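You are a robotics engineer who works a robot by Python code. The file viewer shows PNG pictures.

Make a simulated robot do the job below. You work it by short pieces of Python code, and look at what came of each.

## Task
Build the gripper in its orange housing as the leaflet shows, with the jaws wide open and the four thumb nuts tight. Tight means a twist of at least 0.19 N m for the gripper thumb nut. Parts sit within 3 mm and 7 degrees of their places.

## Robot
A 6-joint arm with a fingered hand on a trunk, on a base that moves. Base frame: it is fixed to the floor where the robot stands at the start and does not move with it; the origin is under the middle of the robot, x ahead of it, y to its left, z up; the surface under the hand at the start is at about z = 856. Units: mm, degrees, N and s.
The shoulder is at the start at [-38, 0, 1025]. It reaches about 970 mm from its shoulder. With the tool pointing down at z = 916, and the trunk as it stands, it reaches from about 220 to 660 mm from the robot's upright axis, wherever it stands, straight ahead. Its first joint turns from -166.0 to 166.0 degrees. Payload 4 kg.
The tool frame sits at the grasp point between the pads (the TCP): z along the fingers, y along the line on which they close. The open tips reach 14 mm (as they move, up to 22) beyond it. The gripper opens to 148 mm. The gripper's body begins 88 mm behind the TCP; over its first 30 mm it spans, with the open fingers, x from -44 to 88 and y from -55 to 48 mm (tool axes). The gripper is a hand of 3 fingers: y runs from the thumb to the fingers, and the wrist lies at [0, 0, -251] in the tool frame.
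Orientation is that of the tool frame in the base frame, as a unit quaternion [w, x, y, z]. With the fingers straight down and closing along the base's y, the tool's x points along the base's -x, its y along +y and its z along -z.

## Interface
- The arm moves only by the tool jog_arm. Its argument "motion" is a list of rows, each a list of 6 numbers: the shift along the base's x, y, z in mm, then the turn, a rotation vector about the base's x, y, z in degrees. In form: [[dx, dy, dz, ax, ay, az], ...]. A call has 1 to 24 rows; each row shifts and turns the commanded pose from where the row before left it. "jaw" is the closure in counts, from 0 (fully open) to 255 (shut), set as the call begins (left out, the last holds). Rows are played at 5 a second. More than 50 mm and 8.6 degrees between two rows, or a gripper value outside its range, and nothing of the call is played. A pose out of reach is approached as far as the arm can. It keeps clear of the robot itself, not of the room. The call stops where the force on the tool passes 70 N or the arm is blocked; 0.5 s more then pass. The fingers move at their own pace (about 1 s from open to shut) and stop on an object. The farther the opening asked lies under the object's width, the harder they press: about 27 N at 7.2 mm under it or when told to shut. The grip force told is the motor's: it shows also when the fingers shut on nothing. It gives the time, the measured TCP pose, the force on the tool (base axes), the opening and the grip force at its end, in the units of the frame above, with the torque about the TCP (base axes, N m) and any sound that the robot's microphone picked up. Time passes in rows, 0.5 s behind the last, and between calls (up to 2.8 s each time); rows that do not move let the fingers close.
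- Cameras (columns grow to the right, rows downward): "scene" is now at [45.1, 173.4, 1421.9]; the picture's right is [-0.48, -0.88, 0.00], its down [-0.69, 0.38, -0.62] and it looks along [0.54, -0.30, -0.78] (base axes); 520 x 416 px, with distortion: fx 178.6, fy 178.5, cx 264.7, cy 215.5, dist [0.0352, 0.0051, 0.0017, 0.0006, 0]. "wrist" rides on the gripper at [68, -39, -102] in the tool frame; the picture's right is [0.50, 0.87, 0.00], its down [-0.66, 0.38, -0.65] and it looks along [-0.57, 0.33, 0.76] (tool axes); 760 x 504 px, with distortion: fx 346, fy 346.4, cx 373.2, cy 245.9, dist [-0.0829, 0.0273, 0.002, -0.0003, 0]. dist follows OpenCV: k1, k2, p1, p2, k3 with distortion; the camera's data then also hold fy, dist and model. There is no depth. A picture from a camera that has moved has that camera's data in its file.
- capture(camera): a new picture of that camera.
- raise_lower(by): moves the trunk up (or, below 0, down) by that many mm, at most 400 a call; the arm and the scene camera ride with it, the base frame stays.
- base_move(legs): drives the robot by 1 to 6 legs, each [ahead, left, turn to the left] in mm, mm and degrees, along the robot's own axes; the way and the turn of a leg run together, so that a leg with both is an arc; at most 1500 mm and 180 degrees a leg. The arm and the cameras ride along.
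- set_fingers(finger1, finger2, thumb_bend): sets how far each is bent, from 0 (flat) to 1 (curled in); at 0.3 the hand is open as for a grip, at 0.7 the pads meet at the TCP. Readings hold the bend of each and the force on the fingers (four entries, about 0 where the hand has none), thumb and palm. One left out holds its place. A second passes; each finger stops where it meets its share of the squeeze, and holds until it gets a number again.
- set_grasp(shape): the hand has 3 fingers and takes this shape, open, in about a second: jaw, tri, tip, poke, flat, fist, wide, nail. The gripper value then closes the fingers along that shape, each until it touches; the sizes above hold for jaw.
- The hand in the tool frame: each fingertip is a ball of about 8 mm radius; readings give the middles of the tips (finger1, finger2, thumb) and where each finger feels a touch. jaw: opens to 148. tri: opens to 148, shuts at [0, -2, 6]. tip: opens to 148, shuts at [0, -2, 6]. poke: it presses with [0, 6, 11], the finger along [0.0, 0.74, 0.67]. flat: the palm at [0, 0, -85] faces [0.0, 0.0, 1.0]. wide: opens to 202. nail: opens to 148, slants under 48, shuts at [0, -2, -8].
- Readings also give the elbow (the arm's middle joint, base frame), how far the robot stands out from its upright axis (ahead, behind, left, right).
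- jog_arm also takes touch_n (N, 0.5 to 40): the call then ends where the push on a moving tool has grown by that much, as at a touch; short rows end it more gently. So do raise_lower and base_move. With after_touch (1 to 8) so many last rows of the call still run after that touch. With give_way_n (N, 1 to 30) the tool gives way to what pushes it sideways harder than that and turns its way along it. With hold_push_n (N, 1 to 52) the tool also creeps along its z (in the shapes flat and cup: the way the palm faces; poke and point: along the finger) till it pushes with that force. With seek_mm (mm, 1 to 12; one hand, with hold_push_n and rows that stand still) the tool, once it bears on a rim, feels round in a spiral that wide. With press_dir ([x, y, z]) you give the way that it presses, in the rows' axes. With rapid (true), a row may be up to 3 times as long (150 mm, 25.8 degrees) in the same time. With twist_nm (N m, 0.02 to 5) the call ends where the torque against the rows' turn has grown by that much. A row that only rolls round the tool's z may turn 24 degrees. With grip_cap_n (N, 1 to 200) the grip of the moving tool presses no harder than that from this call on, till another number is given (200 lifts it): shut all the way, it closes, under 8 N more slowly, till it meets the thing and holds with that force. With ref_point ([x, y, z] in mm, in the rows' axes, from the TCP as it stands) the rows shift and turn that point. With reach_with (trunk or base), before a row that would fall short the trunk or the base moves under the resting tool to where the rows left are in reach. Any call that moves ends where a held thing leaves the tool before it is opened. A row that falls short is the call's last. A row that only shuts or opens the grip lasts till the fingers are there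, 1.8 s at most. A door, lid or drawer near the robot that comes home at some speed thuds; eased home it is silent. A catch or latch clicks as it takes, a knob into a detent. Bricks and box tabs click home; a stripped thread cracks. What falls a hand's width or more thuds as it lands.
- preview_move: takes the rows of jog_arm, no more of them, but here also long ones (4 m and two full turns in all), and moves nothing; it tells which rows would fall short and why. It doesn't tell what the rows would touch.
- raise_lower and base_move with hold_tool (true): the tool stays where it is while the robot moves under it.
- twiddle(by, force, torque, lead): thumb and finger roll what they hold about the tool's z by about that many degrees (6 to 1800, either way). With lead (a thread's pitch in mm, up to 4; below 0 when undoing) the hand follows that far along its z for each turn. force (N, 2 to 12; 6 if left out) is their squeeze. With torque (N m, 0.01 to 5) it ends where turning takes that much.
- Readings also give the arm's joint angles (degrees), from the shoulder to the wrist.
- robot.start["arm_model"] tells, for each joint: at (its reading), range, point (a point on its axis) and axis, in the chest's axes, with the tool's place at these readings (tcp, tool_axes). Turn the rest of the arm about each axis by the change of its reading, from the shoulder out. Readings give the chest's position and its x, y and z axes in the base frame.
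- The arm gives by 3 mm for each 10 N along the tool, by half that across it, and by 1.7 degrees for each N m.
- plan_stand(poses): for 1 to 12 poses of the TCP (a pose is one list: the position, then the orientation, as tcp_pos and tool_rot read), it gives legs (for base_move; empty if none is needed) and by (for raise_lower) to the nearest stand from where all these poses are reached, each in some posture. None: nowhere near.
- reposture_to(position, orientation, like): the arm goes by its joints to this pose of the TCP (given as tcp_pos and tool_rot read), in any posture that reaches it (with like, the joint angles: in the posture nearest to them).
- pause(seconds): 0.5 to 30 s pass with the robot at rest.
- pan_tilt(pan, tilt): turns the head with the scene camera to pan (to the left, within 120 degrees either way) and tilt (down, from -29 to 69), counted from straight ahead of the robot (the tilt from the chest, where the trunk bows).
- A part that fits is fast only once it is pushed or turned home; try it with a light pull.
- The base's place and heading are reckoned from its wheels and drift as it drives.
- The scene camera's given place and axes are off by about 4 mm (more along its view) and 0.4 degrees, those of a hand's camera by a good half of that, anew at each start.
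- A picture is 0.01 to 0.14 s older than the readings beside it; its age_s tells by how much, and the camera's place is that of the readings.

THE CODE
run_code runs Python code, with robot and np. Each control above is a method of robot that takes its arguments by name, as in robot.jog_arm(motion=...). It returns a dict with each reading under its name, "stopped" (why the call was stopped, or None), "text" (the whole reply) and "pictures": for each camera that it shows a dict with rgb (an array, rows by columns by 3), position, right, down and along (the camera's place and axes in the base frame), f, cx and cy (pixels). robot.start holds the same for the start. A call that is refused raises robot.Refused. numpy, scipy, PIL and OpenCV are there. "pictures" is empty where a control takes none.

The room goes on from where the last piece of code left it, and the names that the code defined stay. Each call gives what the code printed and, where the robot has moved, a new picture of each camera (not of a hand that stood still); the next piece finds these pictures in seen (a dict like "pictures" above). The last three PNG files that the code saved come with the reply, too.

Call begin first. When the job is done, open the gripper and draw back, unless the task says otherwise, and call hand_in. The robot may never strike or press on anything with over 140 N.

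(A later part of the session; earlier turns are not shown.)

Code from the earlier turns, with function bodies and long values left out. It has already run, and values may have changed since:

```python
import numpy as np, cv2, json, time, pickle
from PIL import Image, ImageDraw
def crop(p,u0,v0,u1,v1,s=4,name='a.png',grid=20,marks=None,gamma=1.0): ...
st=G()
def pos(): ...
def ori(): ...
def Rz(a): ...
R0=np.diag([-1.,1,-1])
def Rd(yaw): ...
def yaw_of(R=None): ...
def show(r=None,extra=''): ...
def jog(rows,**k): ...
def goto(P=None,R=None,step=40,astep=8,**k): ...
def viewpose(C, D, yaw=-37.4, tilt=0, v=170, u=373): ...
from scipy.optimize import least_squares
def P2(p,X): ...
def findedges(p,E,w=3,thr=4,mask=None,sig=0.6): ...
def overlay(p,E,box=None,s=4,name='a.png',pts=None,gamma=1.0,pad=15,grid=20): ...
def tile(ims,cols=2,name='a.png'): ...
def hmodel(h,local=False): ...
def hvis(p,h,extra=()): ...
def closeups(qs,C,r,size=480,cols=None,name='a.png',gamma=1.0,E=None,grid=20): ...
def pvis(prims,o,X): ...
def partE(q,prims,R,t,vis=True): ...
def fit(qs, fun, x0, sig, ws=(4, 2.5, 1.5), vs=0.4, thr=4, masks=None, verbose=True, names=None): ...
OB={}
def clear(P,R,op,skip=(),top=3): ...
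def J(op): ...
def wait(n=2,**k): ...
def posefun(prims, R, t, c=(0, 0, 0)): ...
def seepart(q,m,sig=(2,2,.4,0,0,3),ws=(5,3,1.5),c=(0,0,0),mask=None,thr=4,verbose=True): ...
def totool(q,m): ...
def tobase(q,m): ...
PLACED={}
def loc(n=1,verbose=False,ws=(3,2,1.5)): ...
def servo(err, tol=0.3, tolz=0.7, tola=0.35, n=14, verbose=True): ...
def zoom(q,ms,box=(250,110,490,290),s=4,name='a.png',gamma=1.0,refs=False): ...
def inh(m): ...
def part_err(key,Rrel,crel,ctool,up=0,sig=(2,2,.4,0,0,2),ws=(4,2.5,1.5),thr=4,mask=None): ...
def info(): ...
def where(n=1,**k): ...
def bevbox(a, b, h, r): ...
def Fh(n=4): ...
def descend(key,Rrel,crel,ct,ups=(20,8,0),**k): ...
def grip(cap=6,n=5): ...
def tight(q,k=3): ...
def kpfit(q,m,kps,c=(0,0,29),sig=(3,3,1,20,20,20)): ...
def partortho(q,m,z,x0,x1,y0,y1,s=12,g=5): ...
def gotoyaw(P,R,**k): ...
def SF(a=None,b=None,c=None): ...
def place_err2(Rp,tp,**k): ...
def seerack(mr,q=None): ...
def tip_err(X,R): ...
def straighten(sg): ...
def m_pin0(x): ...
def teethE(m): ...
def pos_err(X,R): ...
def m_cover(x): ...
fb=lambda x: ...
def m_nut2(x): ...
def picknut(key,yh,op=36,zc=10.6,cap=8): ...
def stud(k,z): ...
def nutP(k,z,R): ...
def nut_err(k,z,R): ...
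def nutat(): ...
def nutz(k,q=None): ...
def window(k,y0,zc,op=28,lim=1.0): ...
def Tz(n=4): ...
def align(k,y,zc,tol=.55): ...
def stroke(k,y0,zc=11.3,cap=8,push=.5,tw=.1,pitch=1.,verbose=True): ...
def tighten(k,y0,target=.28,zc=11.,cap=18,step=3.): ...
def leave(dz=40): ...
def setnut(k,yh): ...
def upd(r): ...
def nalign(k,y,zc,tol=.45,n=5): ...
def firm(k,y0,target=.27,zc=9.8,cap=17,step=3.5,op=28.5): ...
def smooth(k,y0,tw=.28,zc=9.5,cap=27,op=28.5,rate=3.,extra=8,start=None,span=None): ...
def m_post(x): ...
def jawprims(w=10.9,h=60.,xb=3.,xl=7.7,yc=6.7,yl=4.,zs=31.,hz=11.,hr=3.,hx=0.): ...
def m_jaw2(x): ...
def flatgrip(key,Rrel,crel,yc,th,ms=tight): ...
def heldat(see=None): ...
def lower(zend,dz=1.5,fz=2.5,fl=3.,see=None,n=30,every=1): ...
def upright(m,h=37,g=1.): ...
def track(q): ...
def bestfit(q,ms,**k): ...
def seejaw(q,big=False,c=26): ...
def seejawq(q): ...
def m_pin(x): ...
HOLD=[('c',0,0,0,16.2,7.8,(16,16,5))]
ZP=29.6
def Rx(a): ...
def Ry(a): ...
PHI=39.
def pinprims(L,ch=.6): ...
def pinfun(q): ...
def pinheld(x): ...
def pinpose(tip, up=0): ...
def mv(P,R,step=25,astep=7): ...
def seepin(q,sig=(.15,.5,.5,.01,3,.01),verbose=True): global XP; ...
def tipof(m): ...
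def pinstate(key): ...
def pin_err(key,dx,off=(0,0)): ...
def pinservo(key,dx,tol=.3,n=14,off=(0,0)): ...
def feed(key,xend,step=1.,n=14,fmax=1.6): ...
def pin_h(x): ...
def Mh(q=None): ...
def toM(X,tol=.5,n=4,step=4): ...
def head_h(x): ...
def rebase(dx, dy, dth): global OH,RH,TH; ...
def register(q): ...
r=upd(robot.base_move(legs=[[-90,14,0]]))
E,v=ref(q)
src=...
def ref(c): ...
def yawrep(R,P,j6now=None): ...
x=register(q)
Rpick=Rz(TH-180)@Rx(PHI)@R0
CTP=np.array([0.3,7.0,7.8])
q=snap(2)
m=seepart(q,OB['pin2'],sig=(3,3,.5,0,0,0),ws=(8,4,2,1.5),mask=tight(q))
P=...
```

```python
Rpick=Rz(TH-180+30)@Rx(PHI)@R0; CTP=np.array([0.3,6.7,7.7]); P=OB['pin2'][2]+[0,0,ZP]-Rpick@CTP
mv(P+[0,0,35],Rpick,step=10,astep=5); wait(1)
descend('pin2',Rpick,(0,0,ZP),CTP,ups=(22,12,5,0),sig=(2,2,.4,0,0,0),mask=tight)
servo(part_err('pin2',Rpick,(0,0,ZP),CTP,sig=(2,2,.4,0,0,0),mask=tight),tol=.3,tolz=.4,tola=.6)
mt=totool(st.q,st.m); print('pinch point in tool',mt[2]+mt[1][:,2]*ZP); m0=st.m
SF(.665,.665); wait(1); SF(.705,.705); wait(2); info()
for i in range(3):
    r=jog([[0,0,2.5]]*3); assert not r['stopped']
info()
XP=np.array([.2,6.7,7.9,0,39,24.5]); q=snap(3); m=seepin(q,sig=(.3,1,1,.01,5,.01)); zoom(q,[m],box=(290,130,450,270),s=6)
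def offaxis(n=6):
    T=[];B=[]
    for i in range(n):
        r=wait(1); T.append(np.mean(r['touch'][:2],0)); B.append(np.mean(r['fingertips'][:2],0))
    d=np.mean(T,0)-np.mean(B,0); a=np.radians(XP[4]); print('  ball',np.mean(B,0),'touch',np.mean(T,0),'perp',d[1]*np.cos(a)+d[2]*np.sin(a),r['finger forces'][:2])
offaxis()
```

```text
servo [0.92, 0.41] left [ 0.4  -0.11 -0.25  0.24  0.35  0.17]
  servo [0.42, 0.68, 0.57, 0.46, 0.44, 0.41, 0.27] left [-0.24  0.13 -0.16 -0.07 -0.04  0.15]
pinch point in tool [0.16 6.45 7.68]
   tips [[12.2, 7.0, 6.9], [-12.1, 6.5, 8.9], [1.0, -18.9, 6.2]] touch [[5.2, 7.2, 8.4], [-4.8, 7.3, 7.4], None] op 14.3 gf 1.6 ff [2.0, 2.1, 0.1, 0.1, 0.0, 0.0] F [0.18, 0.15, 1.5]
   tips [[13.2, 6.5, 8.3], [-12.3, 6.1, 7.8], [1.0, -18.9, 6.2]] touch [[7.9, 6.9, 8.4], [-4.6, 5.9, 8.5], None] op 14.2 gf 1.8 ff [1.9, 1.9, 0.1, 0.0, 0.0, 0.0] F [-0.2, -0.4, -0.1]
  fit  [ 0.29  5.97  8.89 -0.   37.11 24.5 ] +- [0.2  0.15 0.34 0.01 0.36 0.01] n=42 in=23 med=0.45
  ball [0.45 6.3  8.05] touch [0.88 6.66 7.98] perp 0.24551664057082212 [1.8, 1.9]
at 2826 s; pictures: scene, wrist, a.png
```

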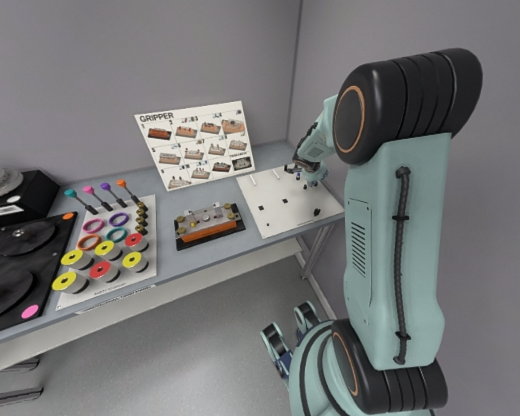

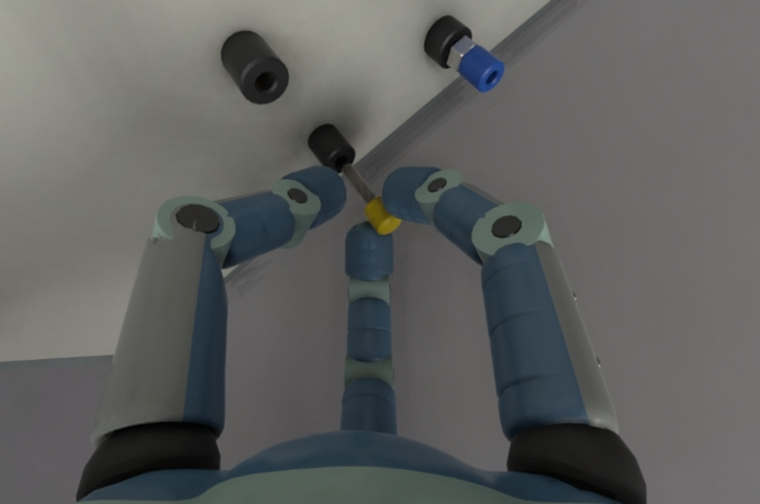

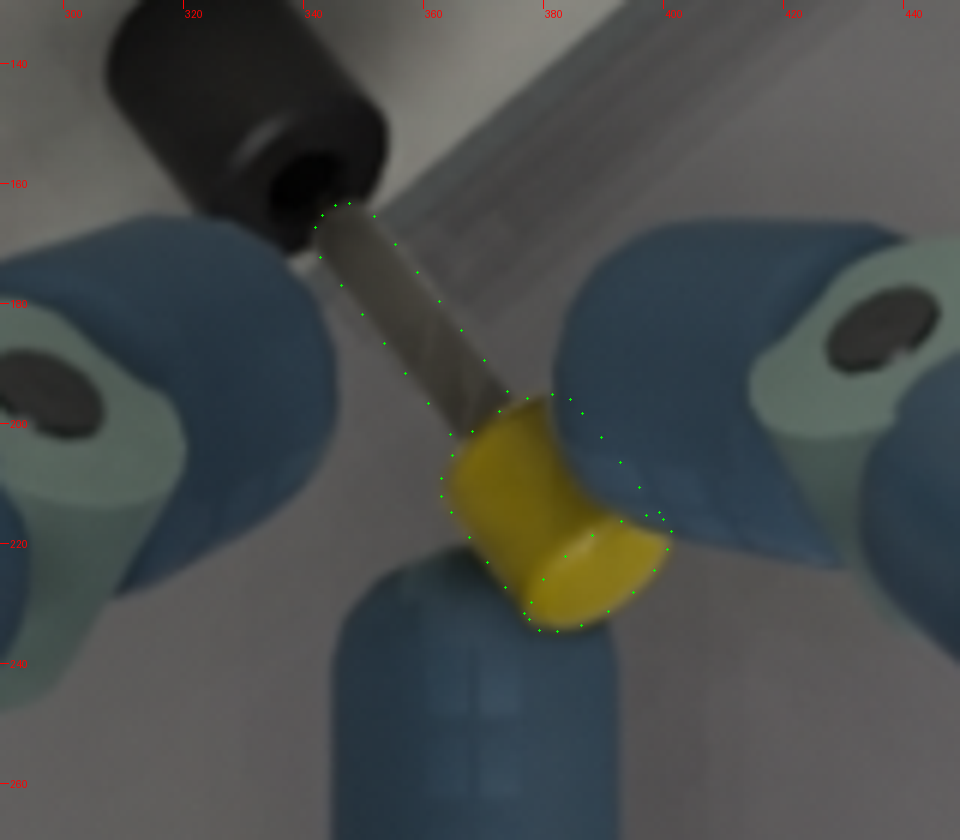

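```python
OB['hold2']=(HOLD,np.eye(3),OB.pop('pin2')[2])
r=jog([[0,4,8]]*6); assert not r['stopped']
SF(c=.15); wait(10); info()
mv([395,-180,1010.],None,step=15)
P1=np.array([380,0,1035.]); P2_=h2b([-60,-47,125])
mv([395,-120,1035],Rd(TH-150)); mv(P1,Rd(-60)); mv((P1+P2_)/2,Rd(10)); mv(P2_,Rd(82.6)); print(st.r['joint angles']); info()
q=snap(3); m=seepin(q,sig=(.3,1,1,.01,5,.01),verbose=True)
P,R=pinpose([-30,-47.5,60]); mv(P,R,step=15,astep=5); wait(1); show(); print(st.r['joint angles'])
P,R=pinpose([-20,-47.5,24]); mv(P,R,step=8); wait(1)
q=loc(3,verbose=True,ws=(6,3,2,1.5)); m=seepin(q); print('tip',tipof(m),'axis',RH.T@-m[1][:,2])
mj=seepart(q,PLACED['jawR'],sig=(.3,.5,.2,.5,.5,1),c=(0,0,11),mask=tight(q),ws=(3,2,1.5),thr=3); print(inh(mj)); PLACED['jawR']=mj
print(pin_err('jawR',-3)(),pinstate('jawR')); offaxis()
zoom(q,[m,mj],box=(250,90,450,260),s=5)
```

```text
tips [[13.2, 6.5, 8.3], [-12.3, 6.1, 7.8], [0.3, -47.9, 10.2]] touch [[7.0, 6.5, 8.0], [-5.6, 5.9, 7.8], None] op 41.3 gf 2.0 ff [1.9, 1.9, 0.0, 0.1, 0.0, 0.1] F [0.11, 0.13, -0.07]
[-17.4, 6.2, 0.0, 95.3, -3.4, 68.0, -154.1]
   tips [[13.2, 6.5, 8.3], [-12.3, 6.1, 7.8], [0.3, -47.9, 10.2]] touch [[5.8, 6.9, 7.5], [-4.8, 7.2, 8.1], None] op 41.4 gf 1.6 ff [1.8, 1.7, 0.0, 0.1, 0.0, 0.0] F [-0.3, -0.5, 0.7]
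  fit  [ 0.29  6.04  9.22 -0.   36.14 24.5 ] +- [0.19 0.15 0.34 0.01 0.32 0.01] n=42 in=30 med=0.15
 t=2846 P [328.5, 148.8, 972.3] yaw 82.7 z [0.797, -0.103, -0.595] F [-0.1, 0.0, 0.9] T [0.0, 0.0, 0.01] op 41.4 gf 2.2 ff [1.5, 1.6, 0.0, 0.1, 0.0, 0.1]  
[-34.0, -2.0, 0.0, 140.4, -110.5, 38.8, -42.3]
  loc n=187 in=106 med=0.35 d [ 0.01  0.01  0.08 -0.39 -1.98 -0.62] P_h [-54.71 -49.45  33.42] yaw_h 89.86 z [0.803, -0.0996, -0.5876]
  fit  [ 0.31  6.22  9.24 -0.   34.68 24.5 ] +- [0.13 0.1  0.22 0.01 0.39 0.01] n=32 in=26 med=0.20
tip [-20.   -49.73  22.25] axis [ 1.   -0.   -0.02]
  fit  [ 0.2  -0.08 -0.09  0.31 -0.47 -0.52] +- [0.15 0.07 0.11 0.09 0.17 0.23] n=77 in=67 med=0.20
h [  0.46 -47.5    7.76] yaw 90.67 tilt [-0.75 -0.29]
(array([ 6.29,  1.18, -4.51]), array([-0.27, -1.36,  0.07])) (array([-19.95, -48.28,  22.16]), array([ 1.  , -0.  , -0.03]), array([-10.59, -46.28,  18.59]))
  ball [0.45 6.3  8.05] touch [1.16 6.99 7.83] perp 0.44334858476080663 [1.6, 1.6]
at 2849 s; pictures: scene, wrist, a.png
```

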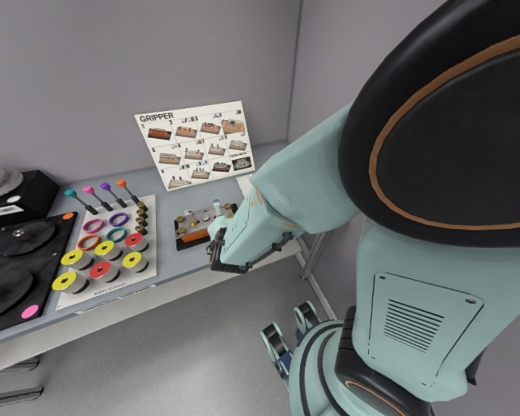

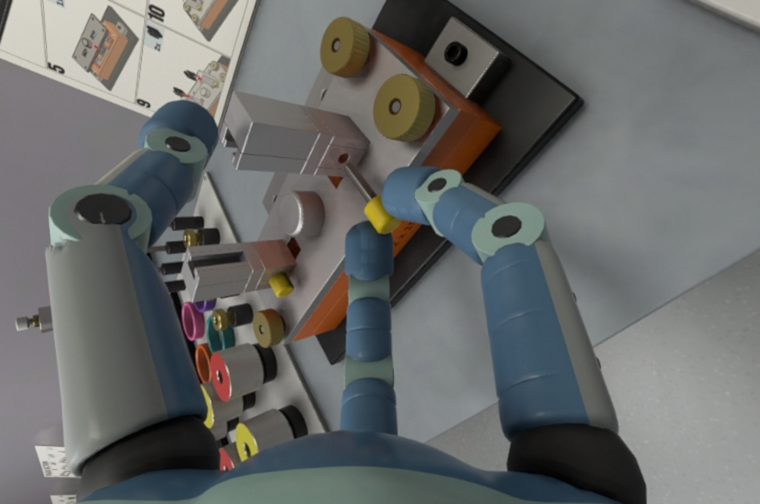

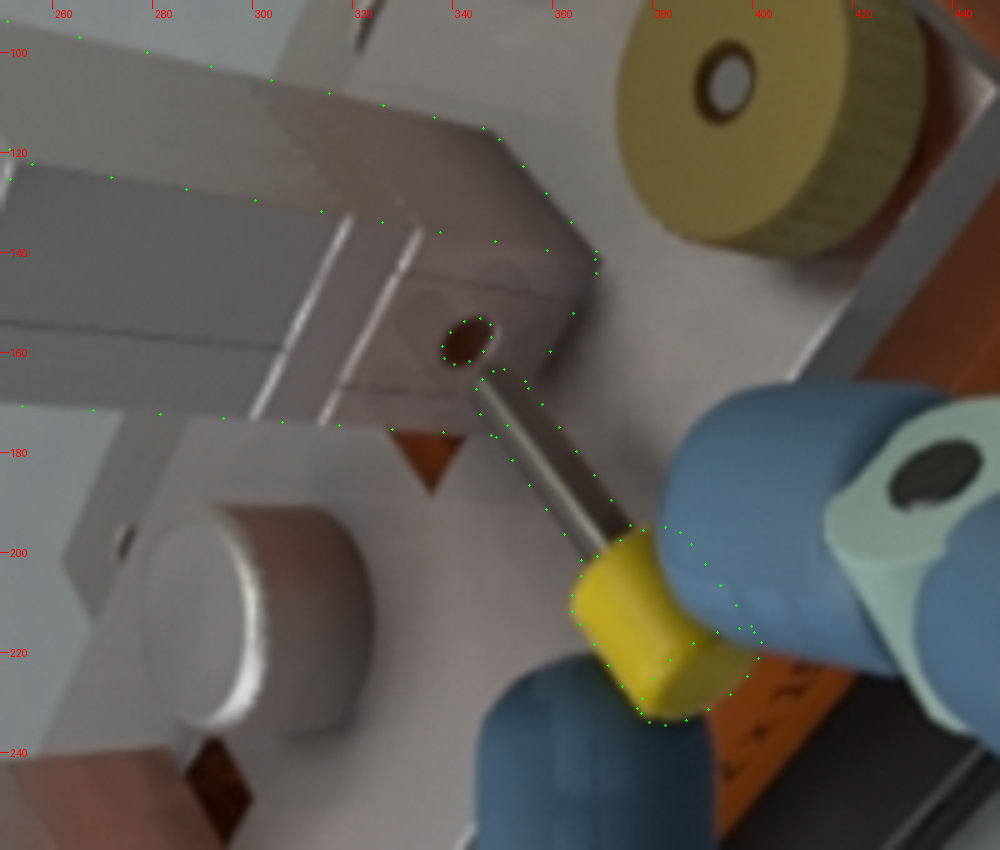

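```python
for i in range(4):
    SF(c=.1); info()
    if st.r['fingertips'][2][1]<-88: break
x=register(snap(2)); rebase(x[0]*.7,x[1]*.7,0)
loc.__defaults__=(1,False,(5,3,1.5))
print(pinstate('jawR'),XP)
assert st.r['fingertips'][2][1]<-85
pinservo('jawR',-2.0,tol=.3,n=10); print(XP,pinstate('jawR')); info()
zoom(st.q,[st.m,st.mj],box=(300,120,420,240),s=7)
```

```text
tips [[13.2, 6.5, 8.3], [-12.3, 6.1, 7.8], [0.3, -90.3, 1.3]] touch [[6.6, 7.8, 8.1], [-4.6, 7.4, 8.3], None] op 83.1 gf 1.9 ff [1.7, 1.6, 0.0, 0.1, 0.0, 0.1] F [-0.03, 0.11, 0.28]
  register [ 0.96  2.14 -0.17] 189 0.3817243224573199
(array([-20.14, -49.8 ,  22.32]), array([ 1.  , -0.  , -0.03]), array([-10.55, -47.66,  18.54])) [ 0.33  6.21  9.2  -0.   34.56 24.5 ]
  pinservo [4.37, 0.68, 0.66, 0.76, 0.66, 0.74, 0.63, 0.72, 0.73, 0.88] left [ 0.17  0.52 -0.71] rv [ 0.31  0.63 -0.07]
[ 0.74  5.9   8.78 -0.   35.4  24.5 ] (array([-12.7 , -48.34,  19.25]), array([1.  , 0.  , 0.01]), array([-10.51, -47.77,  18.5 ]))
   tips [[13.2, 6.5, 8.3], [-12.3, 6.1, 7.8], [0.3, -92.1, -1.6]] touch [[7.2, 7.0, 8.2], [-4.9, 7.3, 7.6], None] op 85.7 gf 0.9 ff [1.6, 1.6, 0.1, 0.1, 0.1, 0.1] F [-0.4, 0.2, -0.5]
at 2854 s; pictures: scene, wrist, a.png
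```

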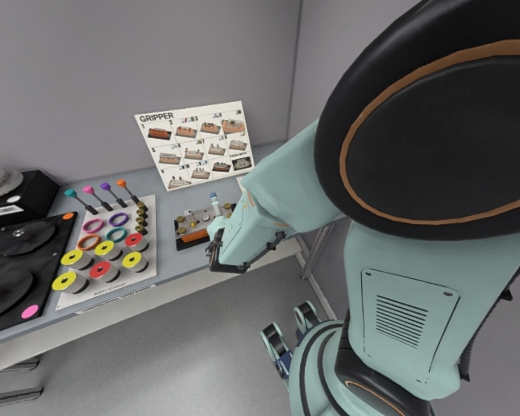

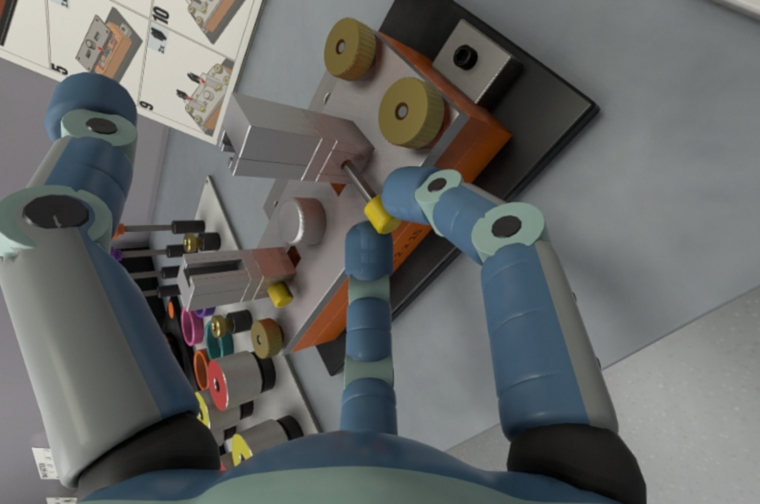

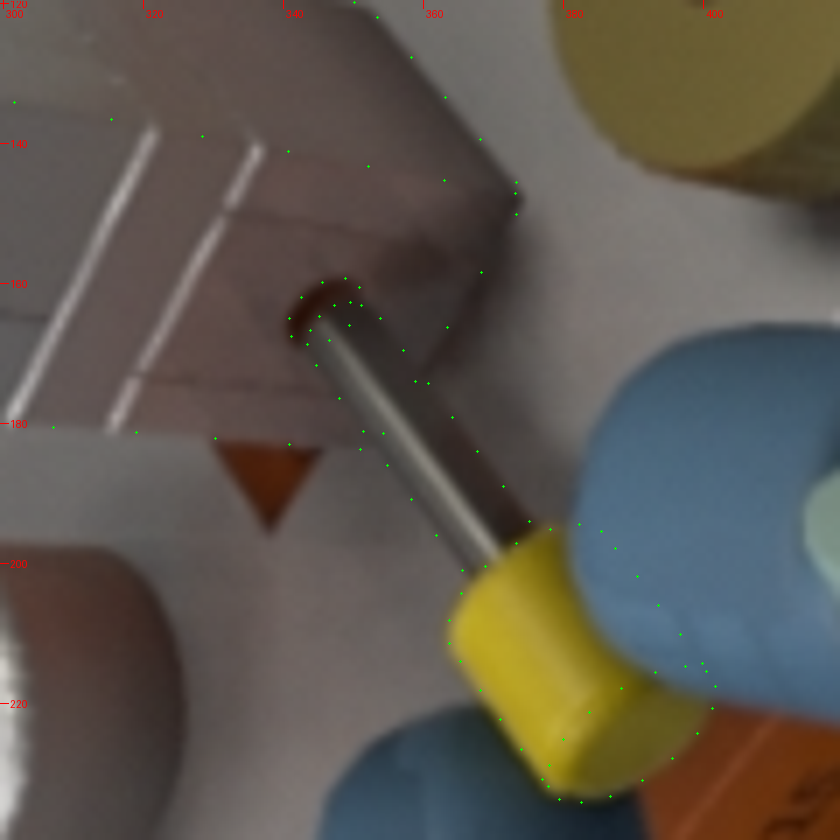

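```python
def seepin(q,sig=(.02,.5,.5,.01,3,.01),verbose=True):
    global XP
    XP[0]=.55
    XP,cs=fit([q],pinfun(q),XP,sig,ws=(4,2,1.5),vs=0,masks=[tight(q)],thr=3,verbose=verbose); st.held=totool(q,pinfun(q)(XP)); return tobase(q,st.held)
pinservo('jawR',-1.6,tol=.33,n=12,off=(0,.15)); tip,ax,hole=pinstate('jawR'); print(XP,tip-hole,ax)
zoom(st.q,[st.m,st.mj],box=(300,120,420,240),s=7,name='b.png')
assert np.hypot(*(tip-hole)[1:])<.7
r=jog([list(RH@[1.2,0,0])]*3+[list(RH@[2.1,0,0])]*3,touch_n=2.5); show(); info()
q=snap(1); zoom(q,[],box=(300,120,420,240),s=7)
print(b2h(r['tcp_pos']))
```

```text
pinservo [0.43, 1.21, 1.06, 1.06, 0.55, 0.42, 0.74, 0.72, 0.42] left [ 0.38  0.34 -0.24] rv [ 0.27  0.49 -0.06]
[ 0.55  6.02  9.06 -0.01 35.42 24.51] [-1.99 -0.34  0.45] [1.   0.   0.01]
 t=2858 P [357.8, 144.7, 931.1] yaw 83.0 z [0.816, -0.106, -0.569] F [-0.1, -0.5, 0.5] T [-0.01, 0.0, 0.02] op 92.0 gf 1.0 ff [1.4, 1.6, 0.0, 0.1, 0.0, 0.0]  
   tips [[12.5, 7.4, 7.0], [-9.9, 5.6, 8.7], [-0.3, -98.5, -3.6]] touch [[7.3, 7.1, 6.6], [-5.3, 6.1, 8.1], None] op 92.0 gf 1.0 ff [1.4, 1.6, 0.0, 0.1, 0.0, 0.0] F [-0.1, -0.5, 0.5]
[-36.64 -47.29  28.41]
at 2858 s; pictures: scene, wrist, b.png, a.png
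```

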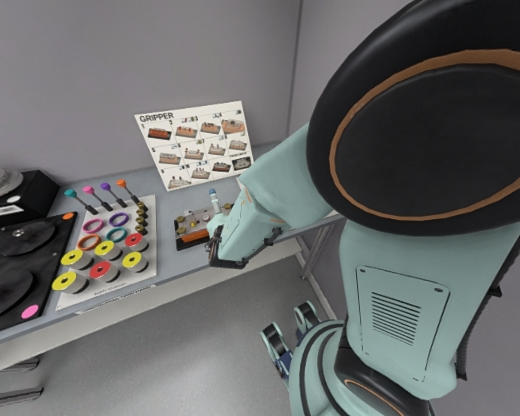

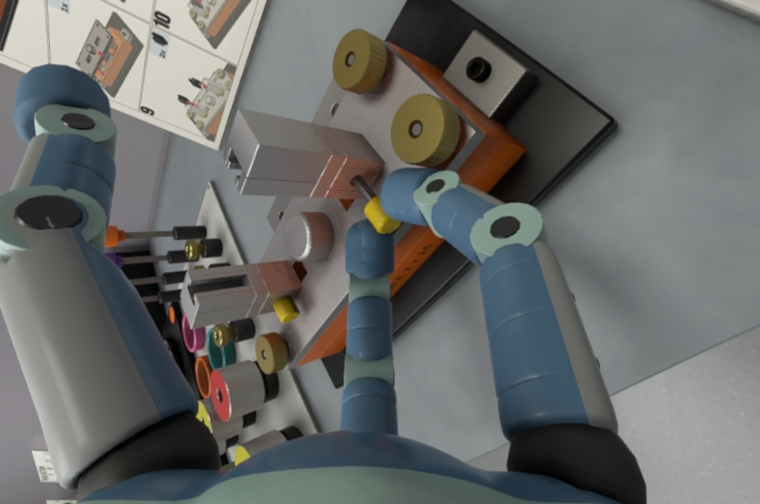

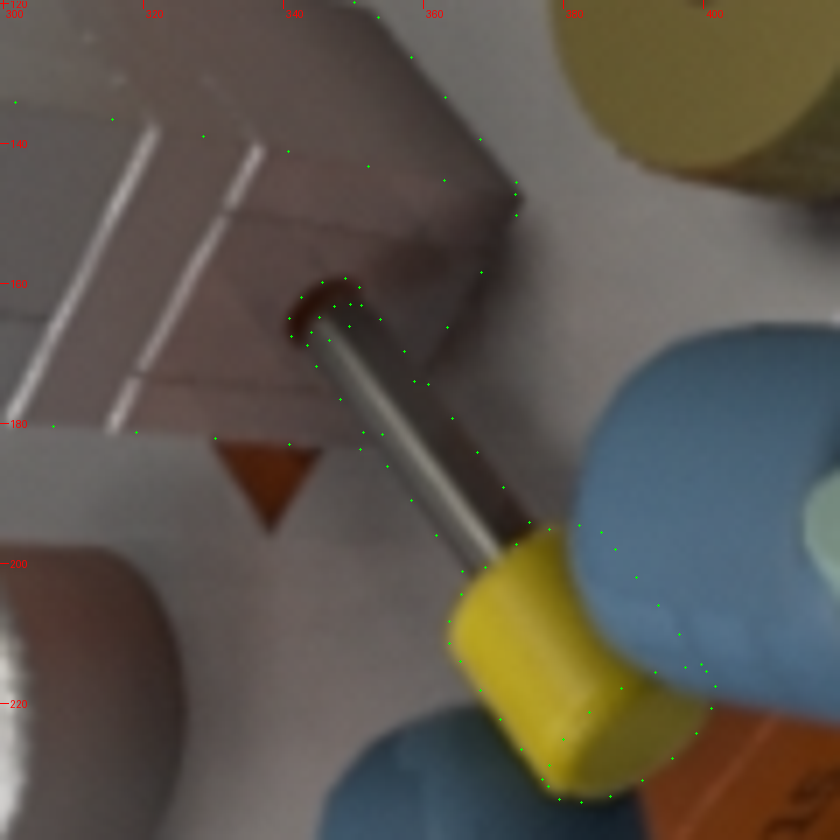

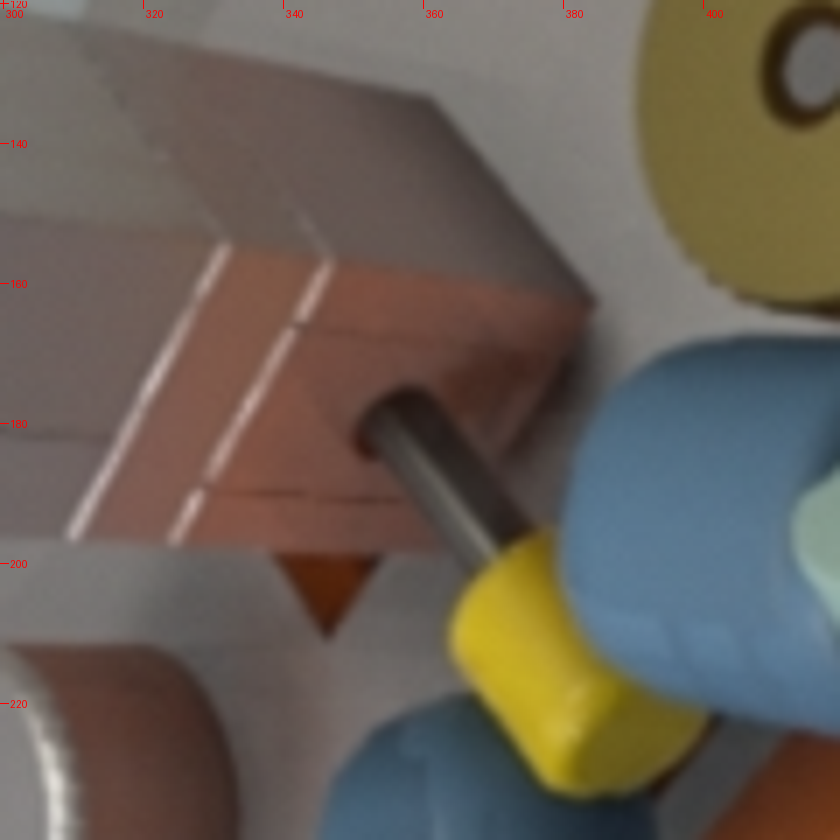

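```python
SF(.652,.652); wait(1); info(); st.held=None
Rp=ori()
r=jog([list(RH@[-1.5,0,3])]*4); print(r['stopped']); mv(pos()+RH@[-22,0,0],Rp,step=6)
SF(.697,.697); wait(4); info()
q=loc(3); x,cs=fit([q],head_h,[-2,-47.6,18.8,0,2],[2,.3,.3,1,2],ws=(6,3,1.5),vs=0,masks=[tight(q)],thr=3); zoom(q,[head_h(x)],box=(290,100,430,240),s=6,name='b.png')
assert x[0]>-6
yj=-47.55; print(toM([-52,yj,17.6],tol=.6,step=3))
ims=[crop(st.q,300,130,420,250,s=4,name=None,gamma=.8)]; F0=Fh(4)
for i in range(18):
    M=Mh(); d=np.array([1.8 if M[0]<-31 else 1.,0,0]); e=np.array([yj,17.8])-M[1:]; d[1:]=np.clip(e,-.6,.6)*(np.abs(e)>.5)
    r=jog([list(RH@d)]+[[0]*6]); F=Fh(3)-F0; M=Mh(); print(M,F,st.r['finger forces'][:2])
    if i%4==3: ims.append(crop(st.q,300,130,420,250,s=4,name=None,gamma=.8))
    if np.linalg.norm(F)>2.2: break
ims.append(crop(st.q,300,130,420,250,s=4,name=None,gamma=.8)); tile(ims,3); info()
```

```text
tips [[15.0, 7.7, 6.5], [-14.9, 9.1, 6.4], [-0.3, -98.5, -3.6]] touch None op 94.1 gf 0.1 ff [0.0, 0.0, 0.0, 0.0, 0.0, 0.0] F [0.16, -0.32, -0.11]
None
   tips [[9.1, 4.8, 5.4], [-9.0, 4.2, 6.1], [-0.3, -98.5, -3.6]] touch None op 90.3 gf 0.1 ff [0.0, 0.0, 0.0, 0.0, 0.0, 0.1] F [-0.04, -0.09, -0.1]
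  fit  [ -2.4  -47.79  18.66   1.02   4.94] +- [0.56 0.27 0.28 0.67 1.09] n=25 in=14 med=0.46
[-51.73 -47.41  17.17]
[-50.82 -47.72  18.2 ] [-0.09 -0.37 -0.37] [0.0, 0.0]
[-48.87 -47.63  18.49] [ 0.15 -0.25 -0.08] [0.0, 0.0]
[-47.19 -47.39  17.58] [-0.34 -0.07  0.13] [0.0, 0.0]
[-45.09 -47.18  17.9 ] [-0.11 -0.16  0.02] [0.1, 0.0]
[-43.17 -47.84  17.67] [-0.01 -0.15 -0.25] [0.0, 0.0]
[-42.02 -47.33  17.87] [ 0.15 -0.11  0.18] [0.1, 0.0]
[-39.81 -47.08  17.83] [-0.12  0.09 -0.01] [0.1, 0.0]
[-37.62 -46.96  17.79] [ 0.57 -0.17  0.02] [0.1, 0.0]
[-36.1  -47.48  18.35] [-0.32 -0.2   0.08] [0.0, 0.1]
[-34.6  -47.42  17.73] [-0.02 -0.18 -0.1 ] [0.1, 0.0]
[-32.81 -48.21  17.91] [ 0.04 -0.17  0.  ] [0.1, 0.0]
[-30.7  -47.21  17.97] [-0.08 -0.31 -0.09] [0.1, 0.0]
[-29.18 -47.31  17.47] [-0.01 -0.02 -0.05] [0.1, 0.0]
[-29.18 -47.3   17.46] [-0.19 -0.07 -0.24] [0.1, 0.0]
[-27.64 -47.22  17.58] [-0.36  0.16 -0.14] [0.0, 0.2]
[-27.05 -47.03  17.77] [-1.86 -0.48  0.1 ] [1.3, 0.5]
   NEW stopped in row 2 the held thing left the tool; the commanded pose is now the measured one t 2890.0
[-26.65 -47.45  17.71] [-1.33 -0.49  0.38] [0.1, 2.0]
   NEW stopped in row 2 the held thing left the tool; the commanded pose is now the measured one t 2893.1
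[-26.4  -47.79  17.95] [-2.28 -0.58 -0.1 ] [1.3, 0.8]
   tips [[8.5, 5.5, 6.5], [-11.1, 4.2, 6.8], [-0.3, -98.5, -3.6]] touch [[4.7, 1.7, 9.6], [-6.3, 2.4, 11.5], None] op 90.5 gf 1.2 ff [1.3, 0.8, 0.1, 0.1, 0.0, 0.1] F [-2.33, -0.09, -0.08]
at 2893 s; pictures: scene, wrist, b.png, a.png
```

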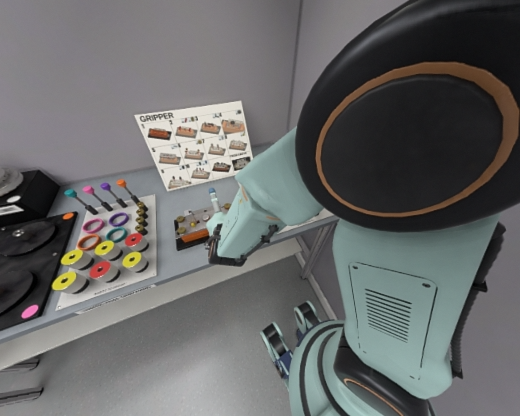

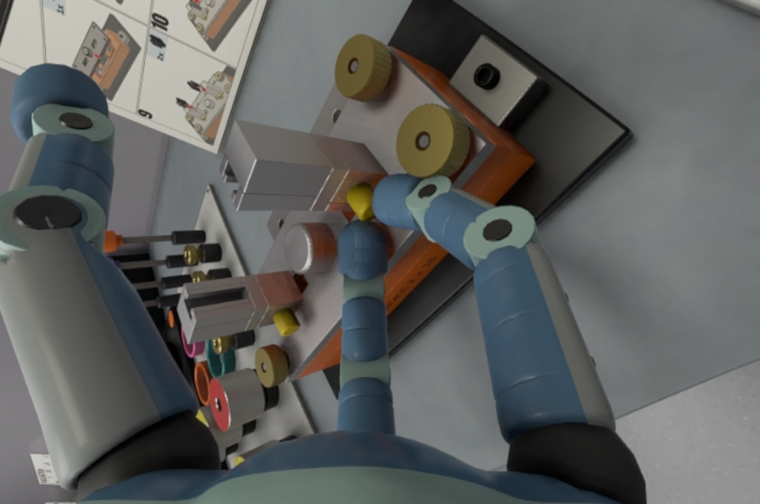

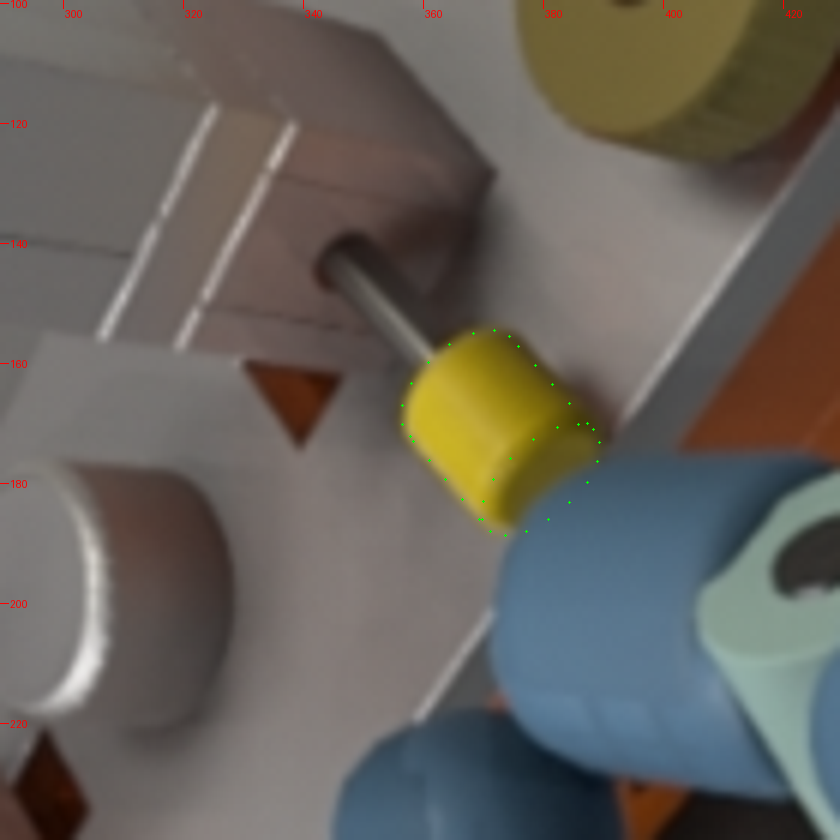

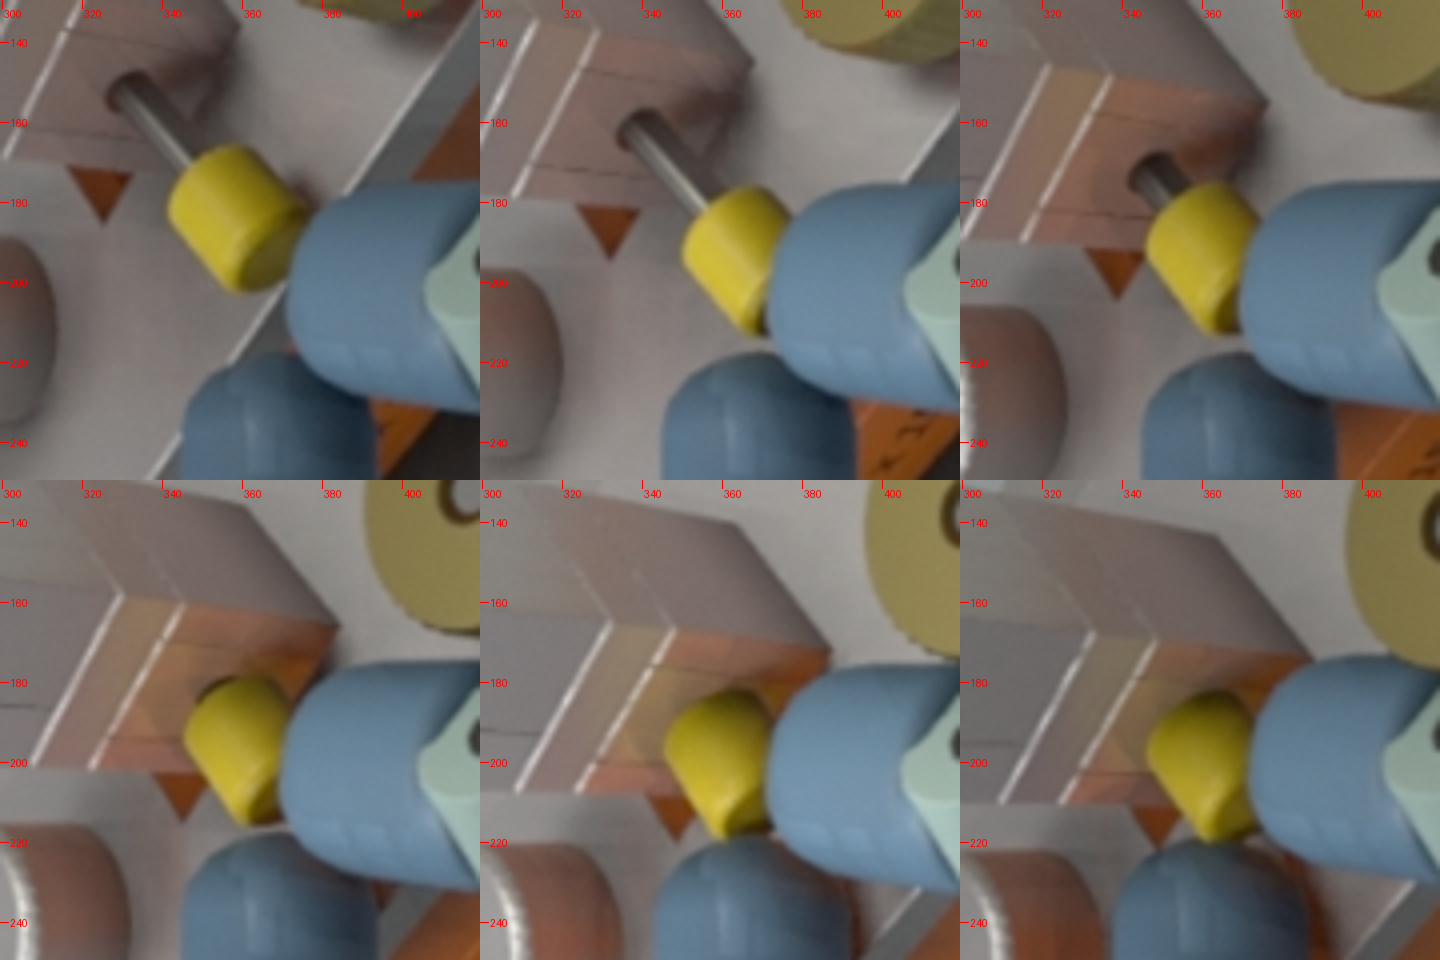

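```python
def mvx(P,R=None,**k):
    # a move that goes on after a 'left the tool' stop
    for i in range(4):
        r=goto(P,R,**k)
        if not r['stopped']: return r
        if 'left the tool' not in r['stopped']: show(); raise RuntimeError(r['stopped'])
SF(.685,.685); mvx(pos()+RH@[-20,0,4],Rp,step=3); mvx(pos()+RH@[-10,0,35],Rp,step=10); show()
mv(h2b([-60,-47,125]),Rd(82.6),step=15,astep=5); wait(5,jaw=0,grip_cap_n=10); mv(h2b([-20,0,130]),Rd(20)); mv(h2b([-20,0,125]),Rd(-37.3))
r=upd(robot.base_move(legs=[[88,-14,0]])); show(); print(r['robot x, y, heading'])
mv(h2b([-20,0,115]),Rd(-37.3)); wait(2); q=snap(3); x=register(q); rebase(*x); print(OH,TH)
QV=[]
for yw in (TH-120,TH+60):
    mv(h2b([0,0,125]),None); gotoyaw(h2b([0,0,118]),Rd(yw)); wait(1); QV.append(loc(3,verbose=True))
for k,s in (('L',1),('R',-1)):
    f=posefun(*PLACED['jaw'+k],c=(0,0,11)); xj,cs2=fit(QV+[loc(1)]*0,f,np.zeros(6),(.5,.5,.3,1,1,1),ws=(3,2,1.5),vs=.1,masks=[tight(q) for q in QV],thr=3); mj=f(xj); print(inh(mj)); PLACED['jaw'+k]=OB['jaw'+k]=mj
    PLACED['pin'+k]=OB['pin'+k]=pin_h([14.2,s*47.3,18.8,0,0])
Image.fromarray(q['rgb']).save('b.png')
tile([zoom(c,[head_h([14.2,s*47.3,18.8,0,0]) for s in (1,-1)],box=(290,30,450,260),s=4,name=None) for c in QV],2)
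```

```text
t=2897 P [336.3, 147.7, 966.3] yaw 83.3 z [0.815, -0.098, -0.571] F [0.4, 0.3, 0.0] T [-0.01, 0.03, 0.03] op 91.2 gf 0.1 ff [0.1, 0.1, 0.0, 0.1, 0.1, 0.1]  
 t=2908 P [471.0, 179.5, 1029.1] yaw -37.2 z [0.006, 0.004, -1.0] F [-0.3, -0.3, 0.1] T [0.0, 0.0, 0.01] op 147.6 gf 0.1 ff [0.0, 0.0, 0.0, 0.1, 0.1, 0.0]  
[2.4, 3.1, 0.4]
  register [-0.33 -0.28  0.05] 247 0.2090622454704377
[399.76 186.73 902.69] -7.172153511742935
  loc n=172 in=137 med=0.19 d [-0.03  0.06  0.01 -0.01 -0.25 -0.49] P_h [ -1.6   -0.5  118.18] yaw_h -119.92 z [-0.007, 0.0002, -1.0]
  loc n=176 in=129 med=0.17 d [ 0.03  0.05  0.08 -0.81 -0.23 -0.07] P_h [ -0.27   0.27 119.01] yaw_h 59.87 z [0.0011, 0.0014, -1.0]
  fit  [-0.28 -0.37 -0.09 -0.13  0.67  1.24] +- [0.09 0.1  0.15 0.09 0.09 0.22] n=132 in=107 med=0.17
h [ 0.71 46.4   7.91] yaw -88.18 tilt [ 0.12 -0.02]
  fit  [ 0.59  0.62 -0.18 -0.17  0.86 -0.48] +- [0.09 0.11 0.16 0.09 0.09 0.22] n=130 in=100 med=0.20
h [  0.8  -46.87   7.58] yaw 90.20 tilt [ 0.08 -0.01]
at 2920 s; pictures: scene, wrist, b.png, a.png
```

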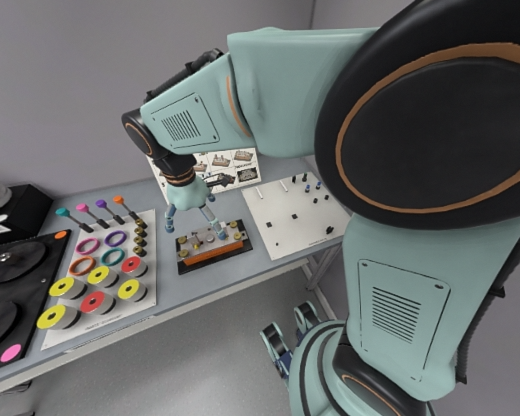

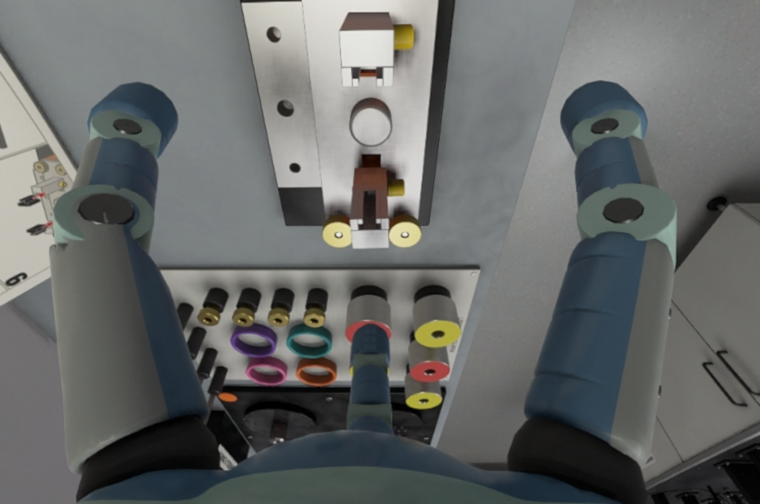

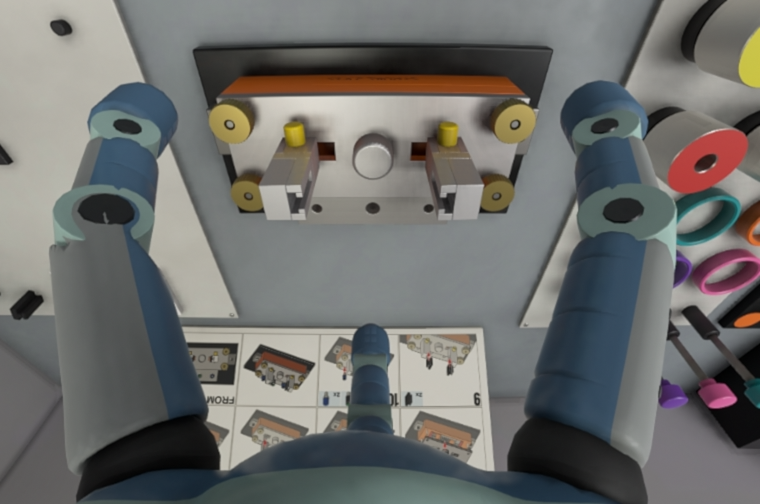

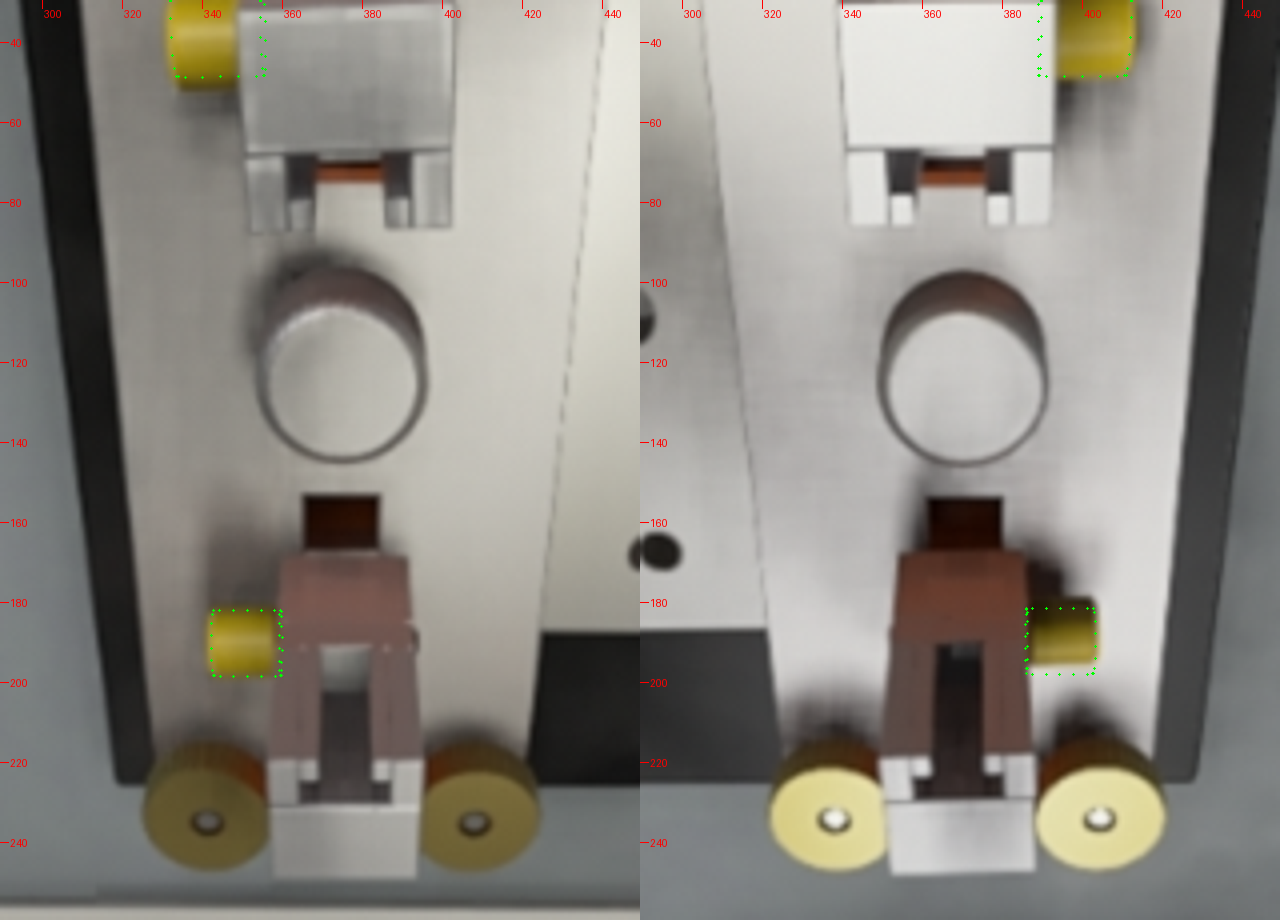

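```python
print(OB['padA'][1:],OB['padB'][1:])
mv([330,-60,1030],Rd(20)); gotoyaw(np.array([300,-150,1000.]),Rd(-37))
CPB=OB['padB'][2]+[0,0,18]; QB=[]
for yw,tl in ((-30,0),(-120,8),(-210,0),(-165,0)):
    P,R=viewpose(CPB,150,yw,tl,150); c=clear(P,R,148); print(yw,P,c)
    if c[0][1]>10 and P[0]>225:
        r=gotoyaw(P,R,step=25); wait(1); show(); QB.append(snap(4))
closeups(QB,CPB,26,size=600,cols=2,gamma=.45)
```

```text
(array([[-0.51,  0.86,  0.  ],
       [-0.86, -0.51,  0.  ],
       [ 0.  ,  0.  ,  1.  ]]), array([ 555.56, -255.57,  857.22])) (array([[-1.  ,  0.03,  0.  ],
       [-0.03, -1.  ,  0.  ],
       [ 0.  ,  0.  ,  1.  ]]), array([ 258.07, -209.47,  857.37]))
-30 [ 274.02 -209.43  908.84] [('sheet', 37.5), ('padB', 56.9), ('wall', 57.0)]
 t=2927 P [274.0, -209.7, 910.1] yaw -29.8 z [0.002, 0.001, -1.0] F [0.5, 0.4, -0.6] T [0.01, 0.01, -0.03] op 147.6 gf 0.0 ff [0.1, 0.1, 0.0, 0.1, 0.0, 0.1]  
-120 [ 258.11 -220.61  910.74] [('sheet', 33.8), ('wall', 42.5), ('padB', 58.9)]
 t=2930 P [260.1, -220.7, 910.8] yaw -120.0 z [0.001, -0.138, -0.99] F [0.4, 0.3, 1.2] T [0.01, -0.01, 0.02] op 147.6 gf 0.0 ff [0.0, 0.1, 0.0, 0.0, 0.1, 0.0]  
-210 [ 242.11 -209.52  908.84] [('sheet', 37.5), ('padB', 56.4), ('wall', 64.0)]
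 t=2934 P [242.3, -209.8, 908.6] yaw 150.1 z [-0.002, 0.001, -1.0] F [0.8, 0.0, 0.5] T [0.04, -0.03, 0.0] op 147.6 gf 0.1 ff [0.0, 0.0, 0.1, 0.1, 0.0, 0.1]  
-165 [ 246.82 -220.79  908.84] [('sheet', 37.5), ('wall', 54.0), ('padB', 56.8)]
 t=2936 P [247.4, -221.2, 908.0] yaw -165.1 z [-0.004, 0.001, -1.0] F [0.7, 0.7, -0.2] T [0.0, -0.01, 0.05] op 147.6 gf 0.1 ff [0.1, 0.0, 0.1, 0.0, 0.0, 0.0]
at 2936 s; pictures: scene, wrist, a.png
```

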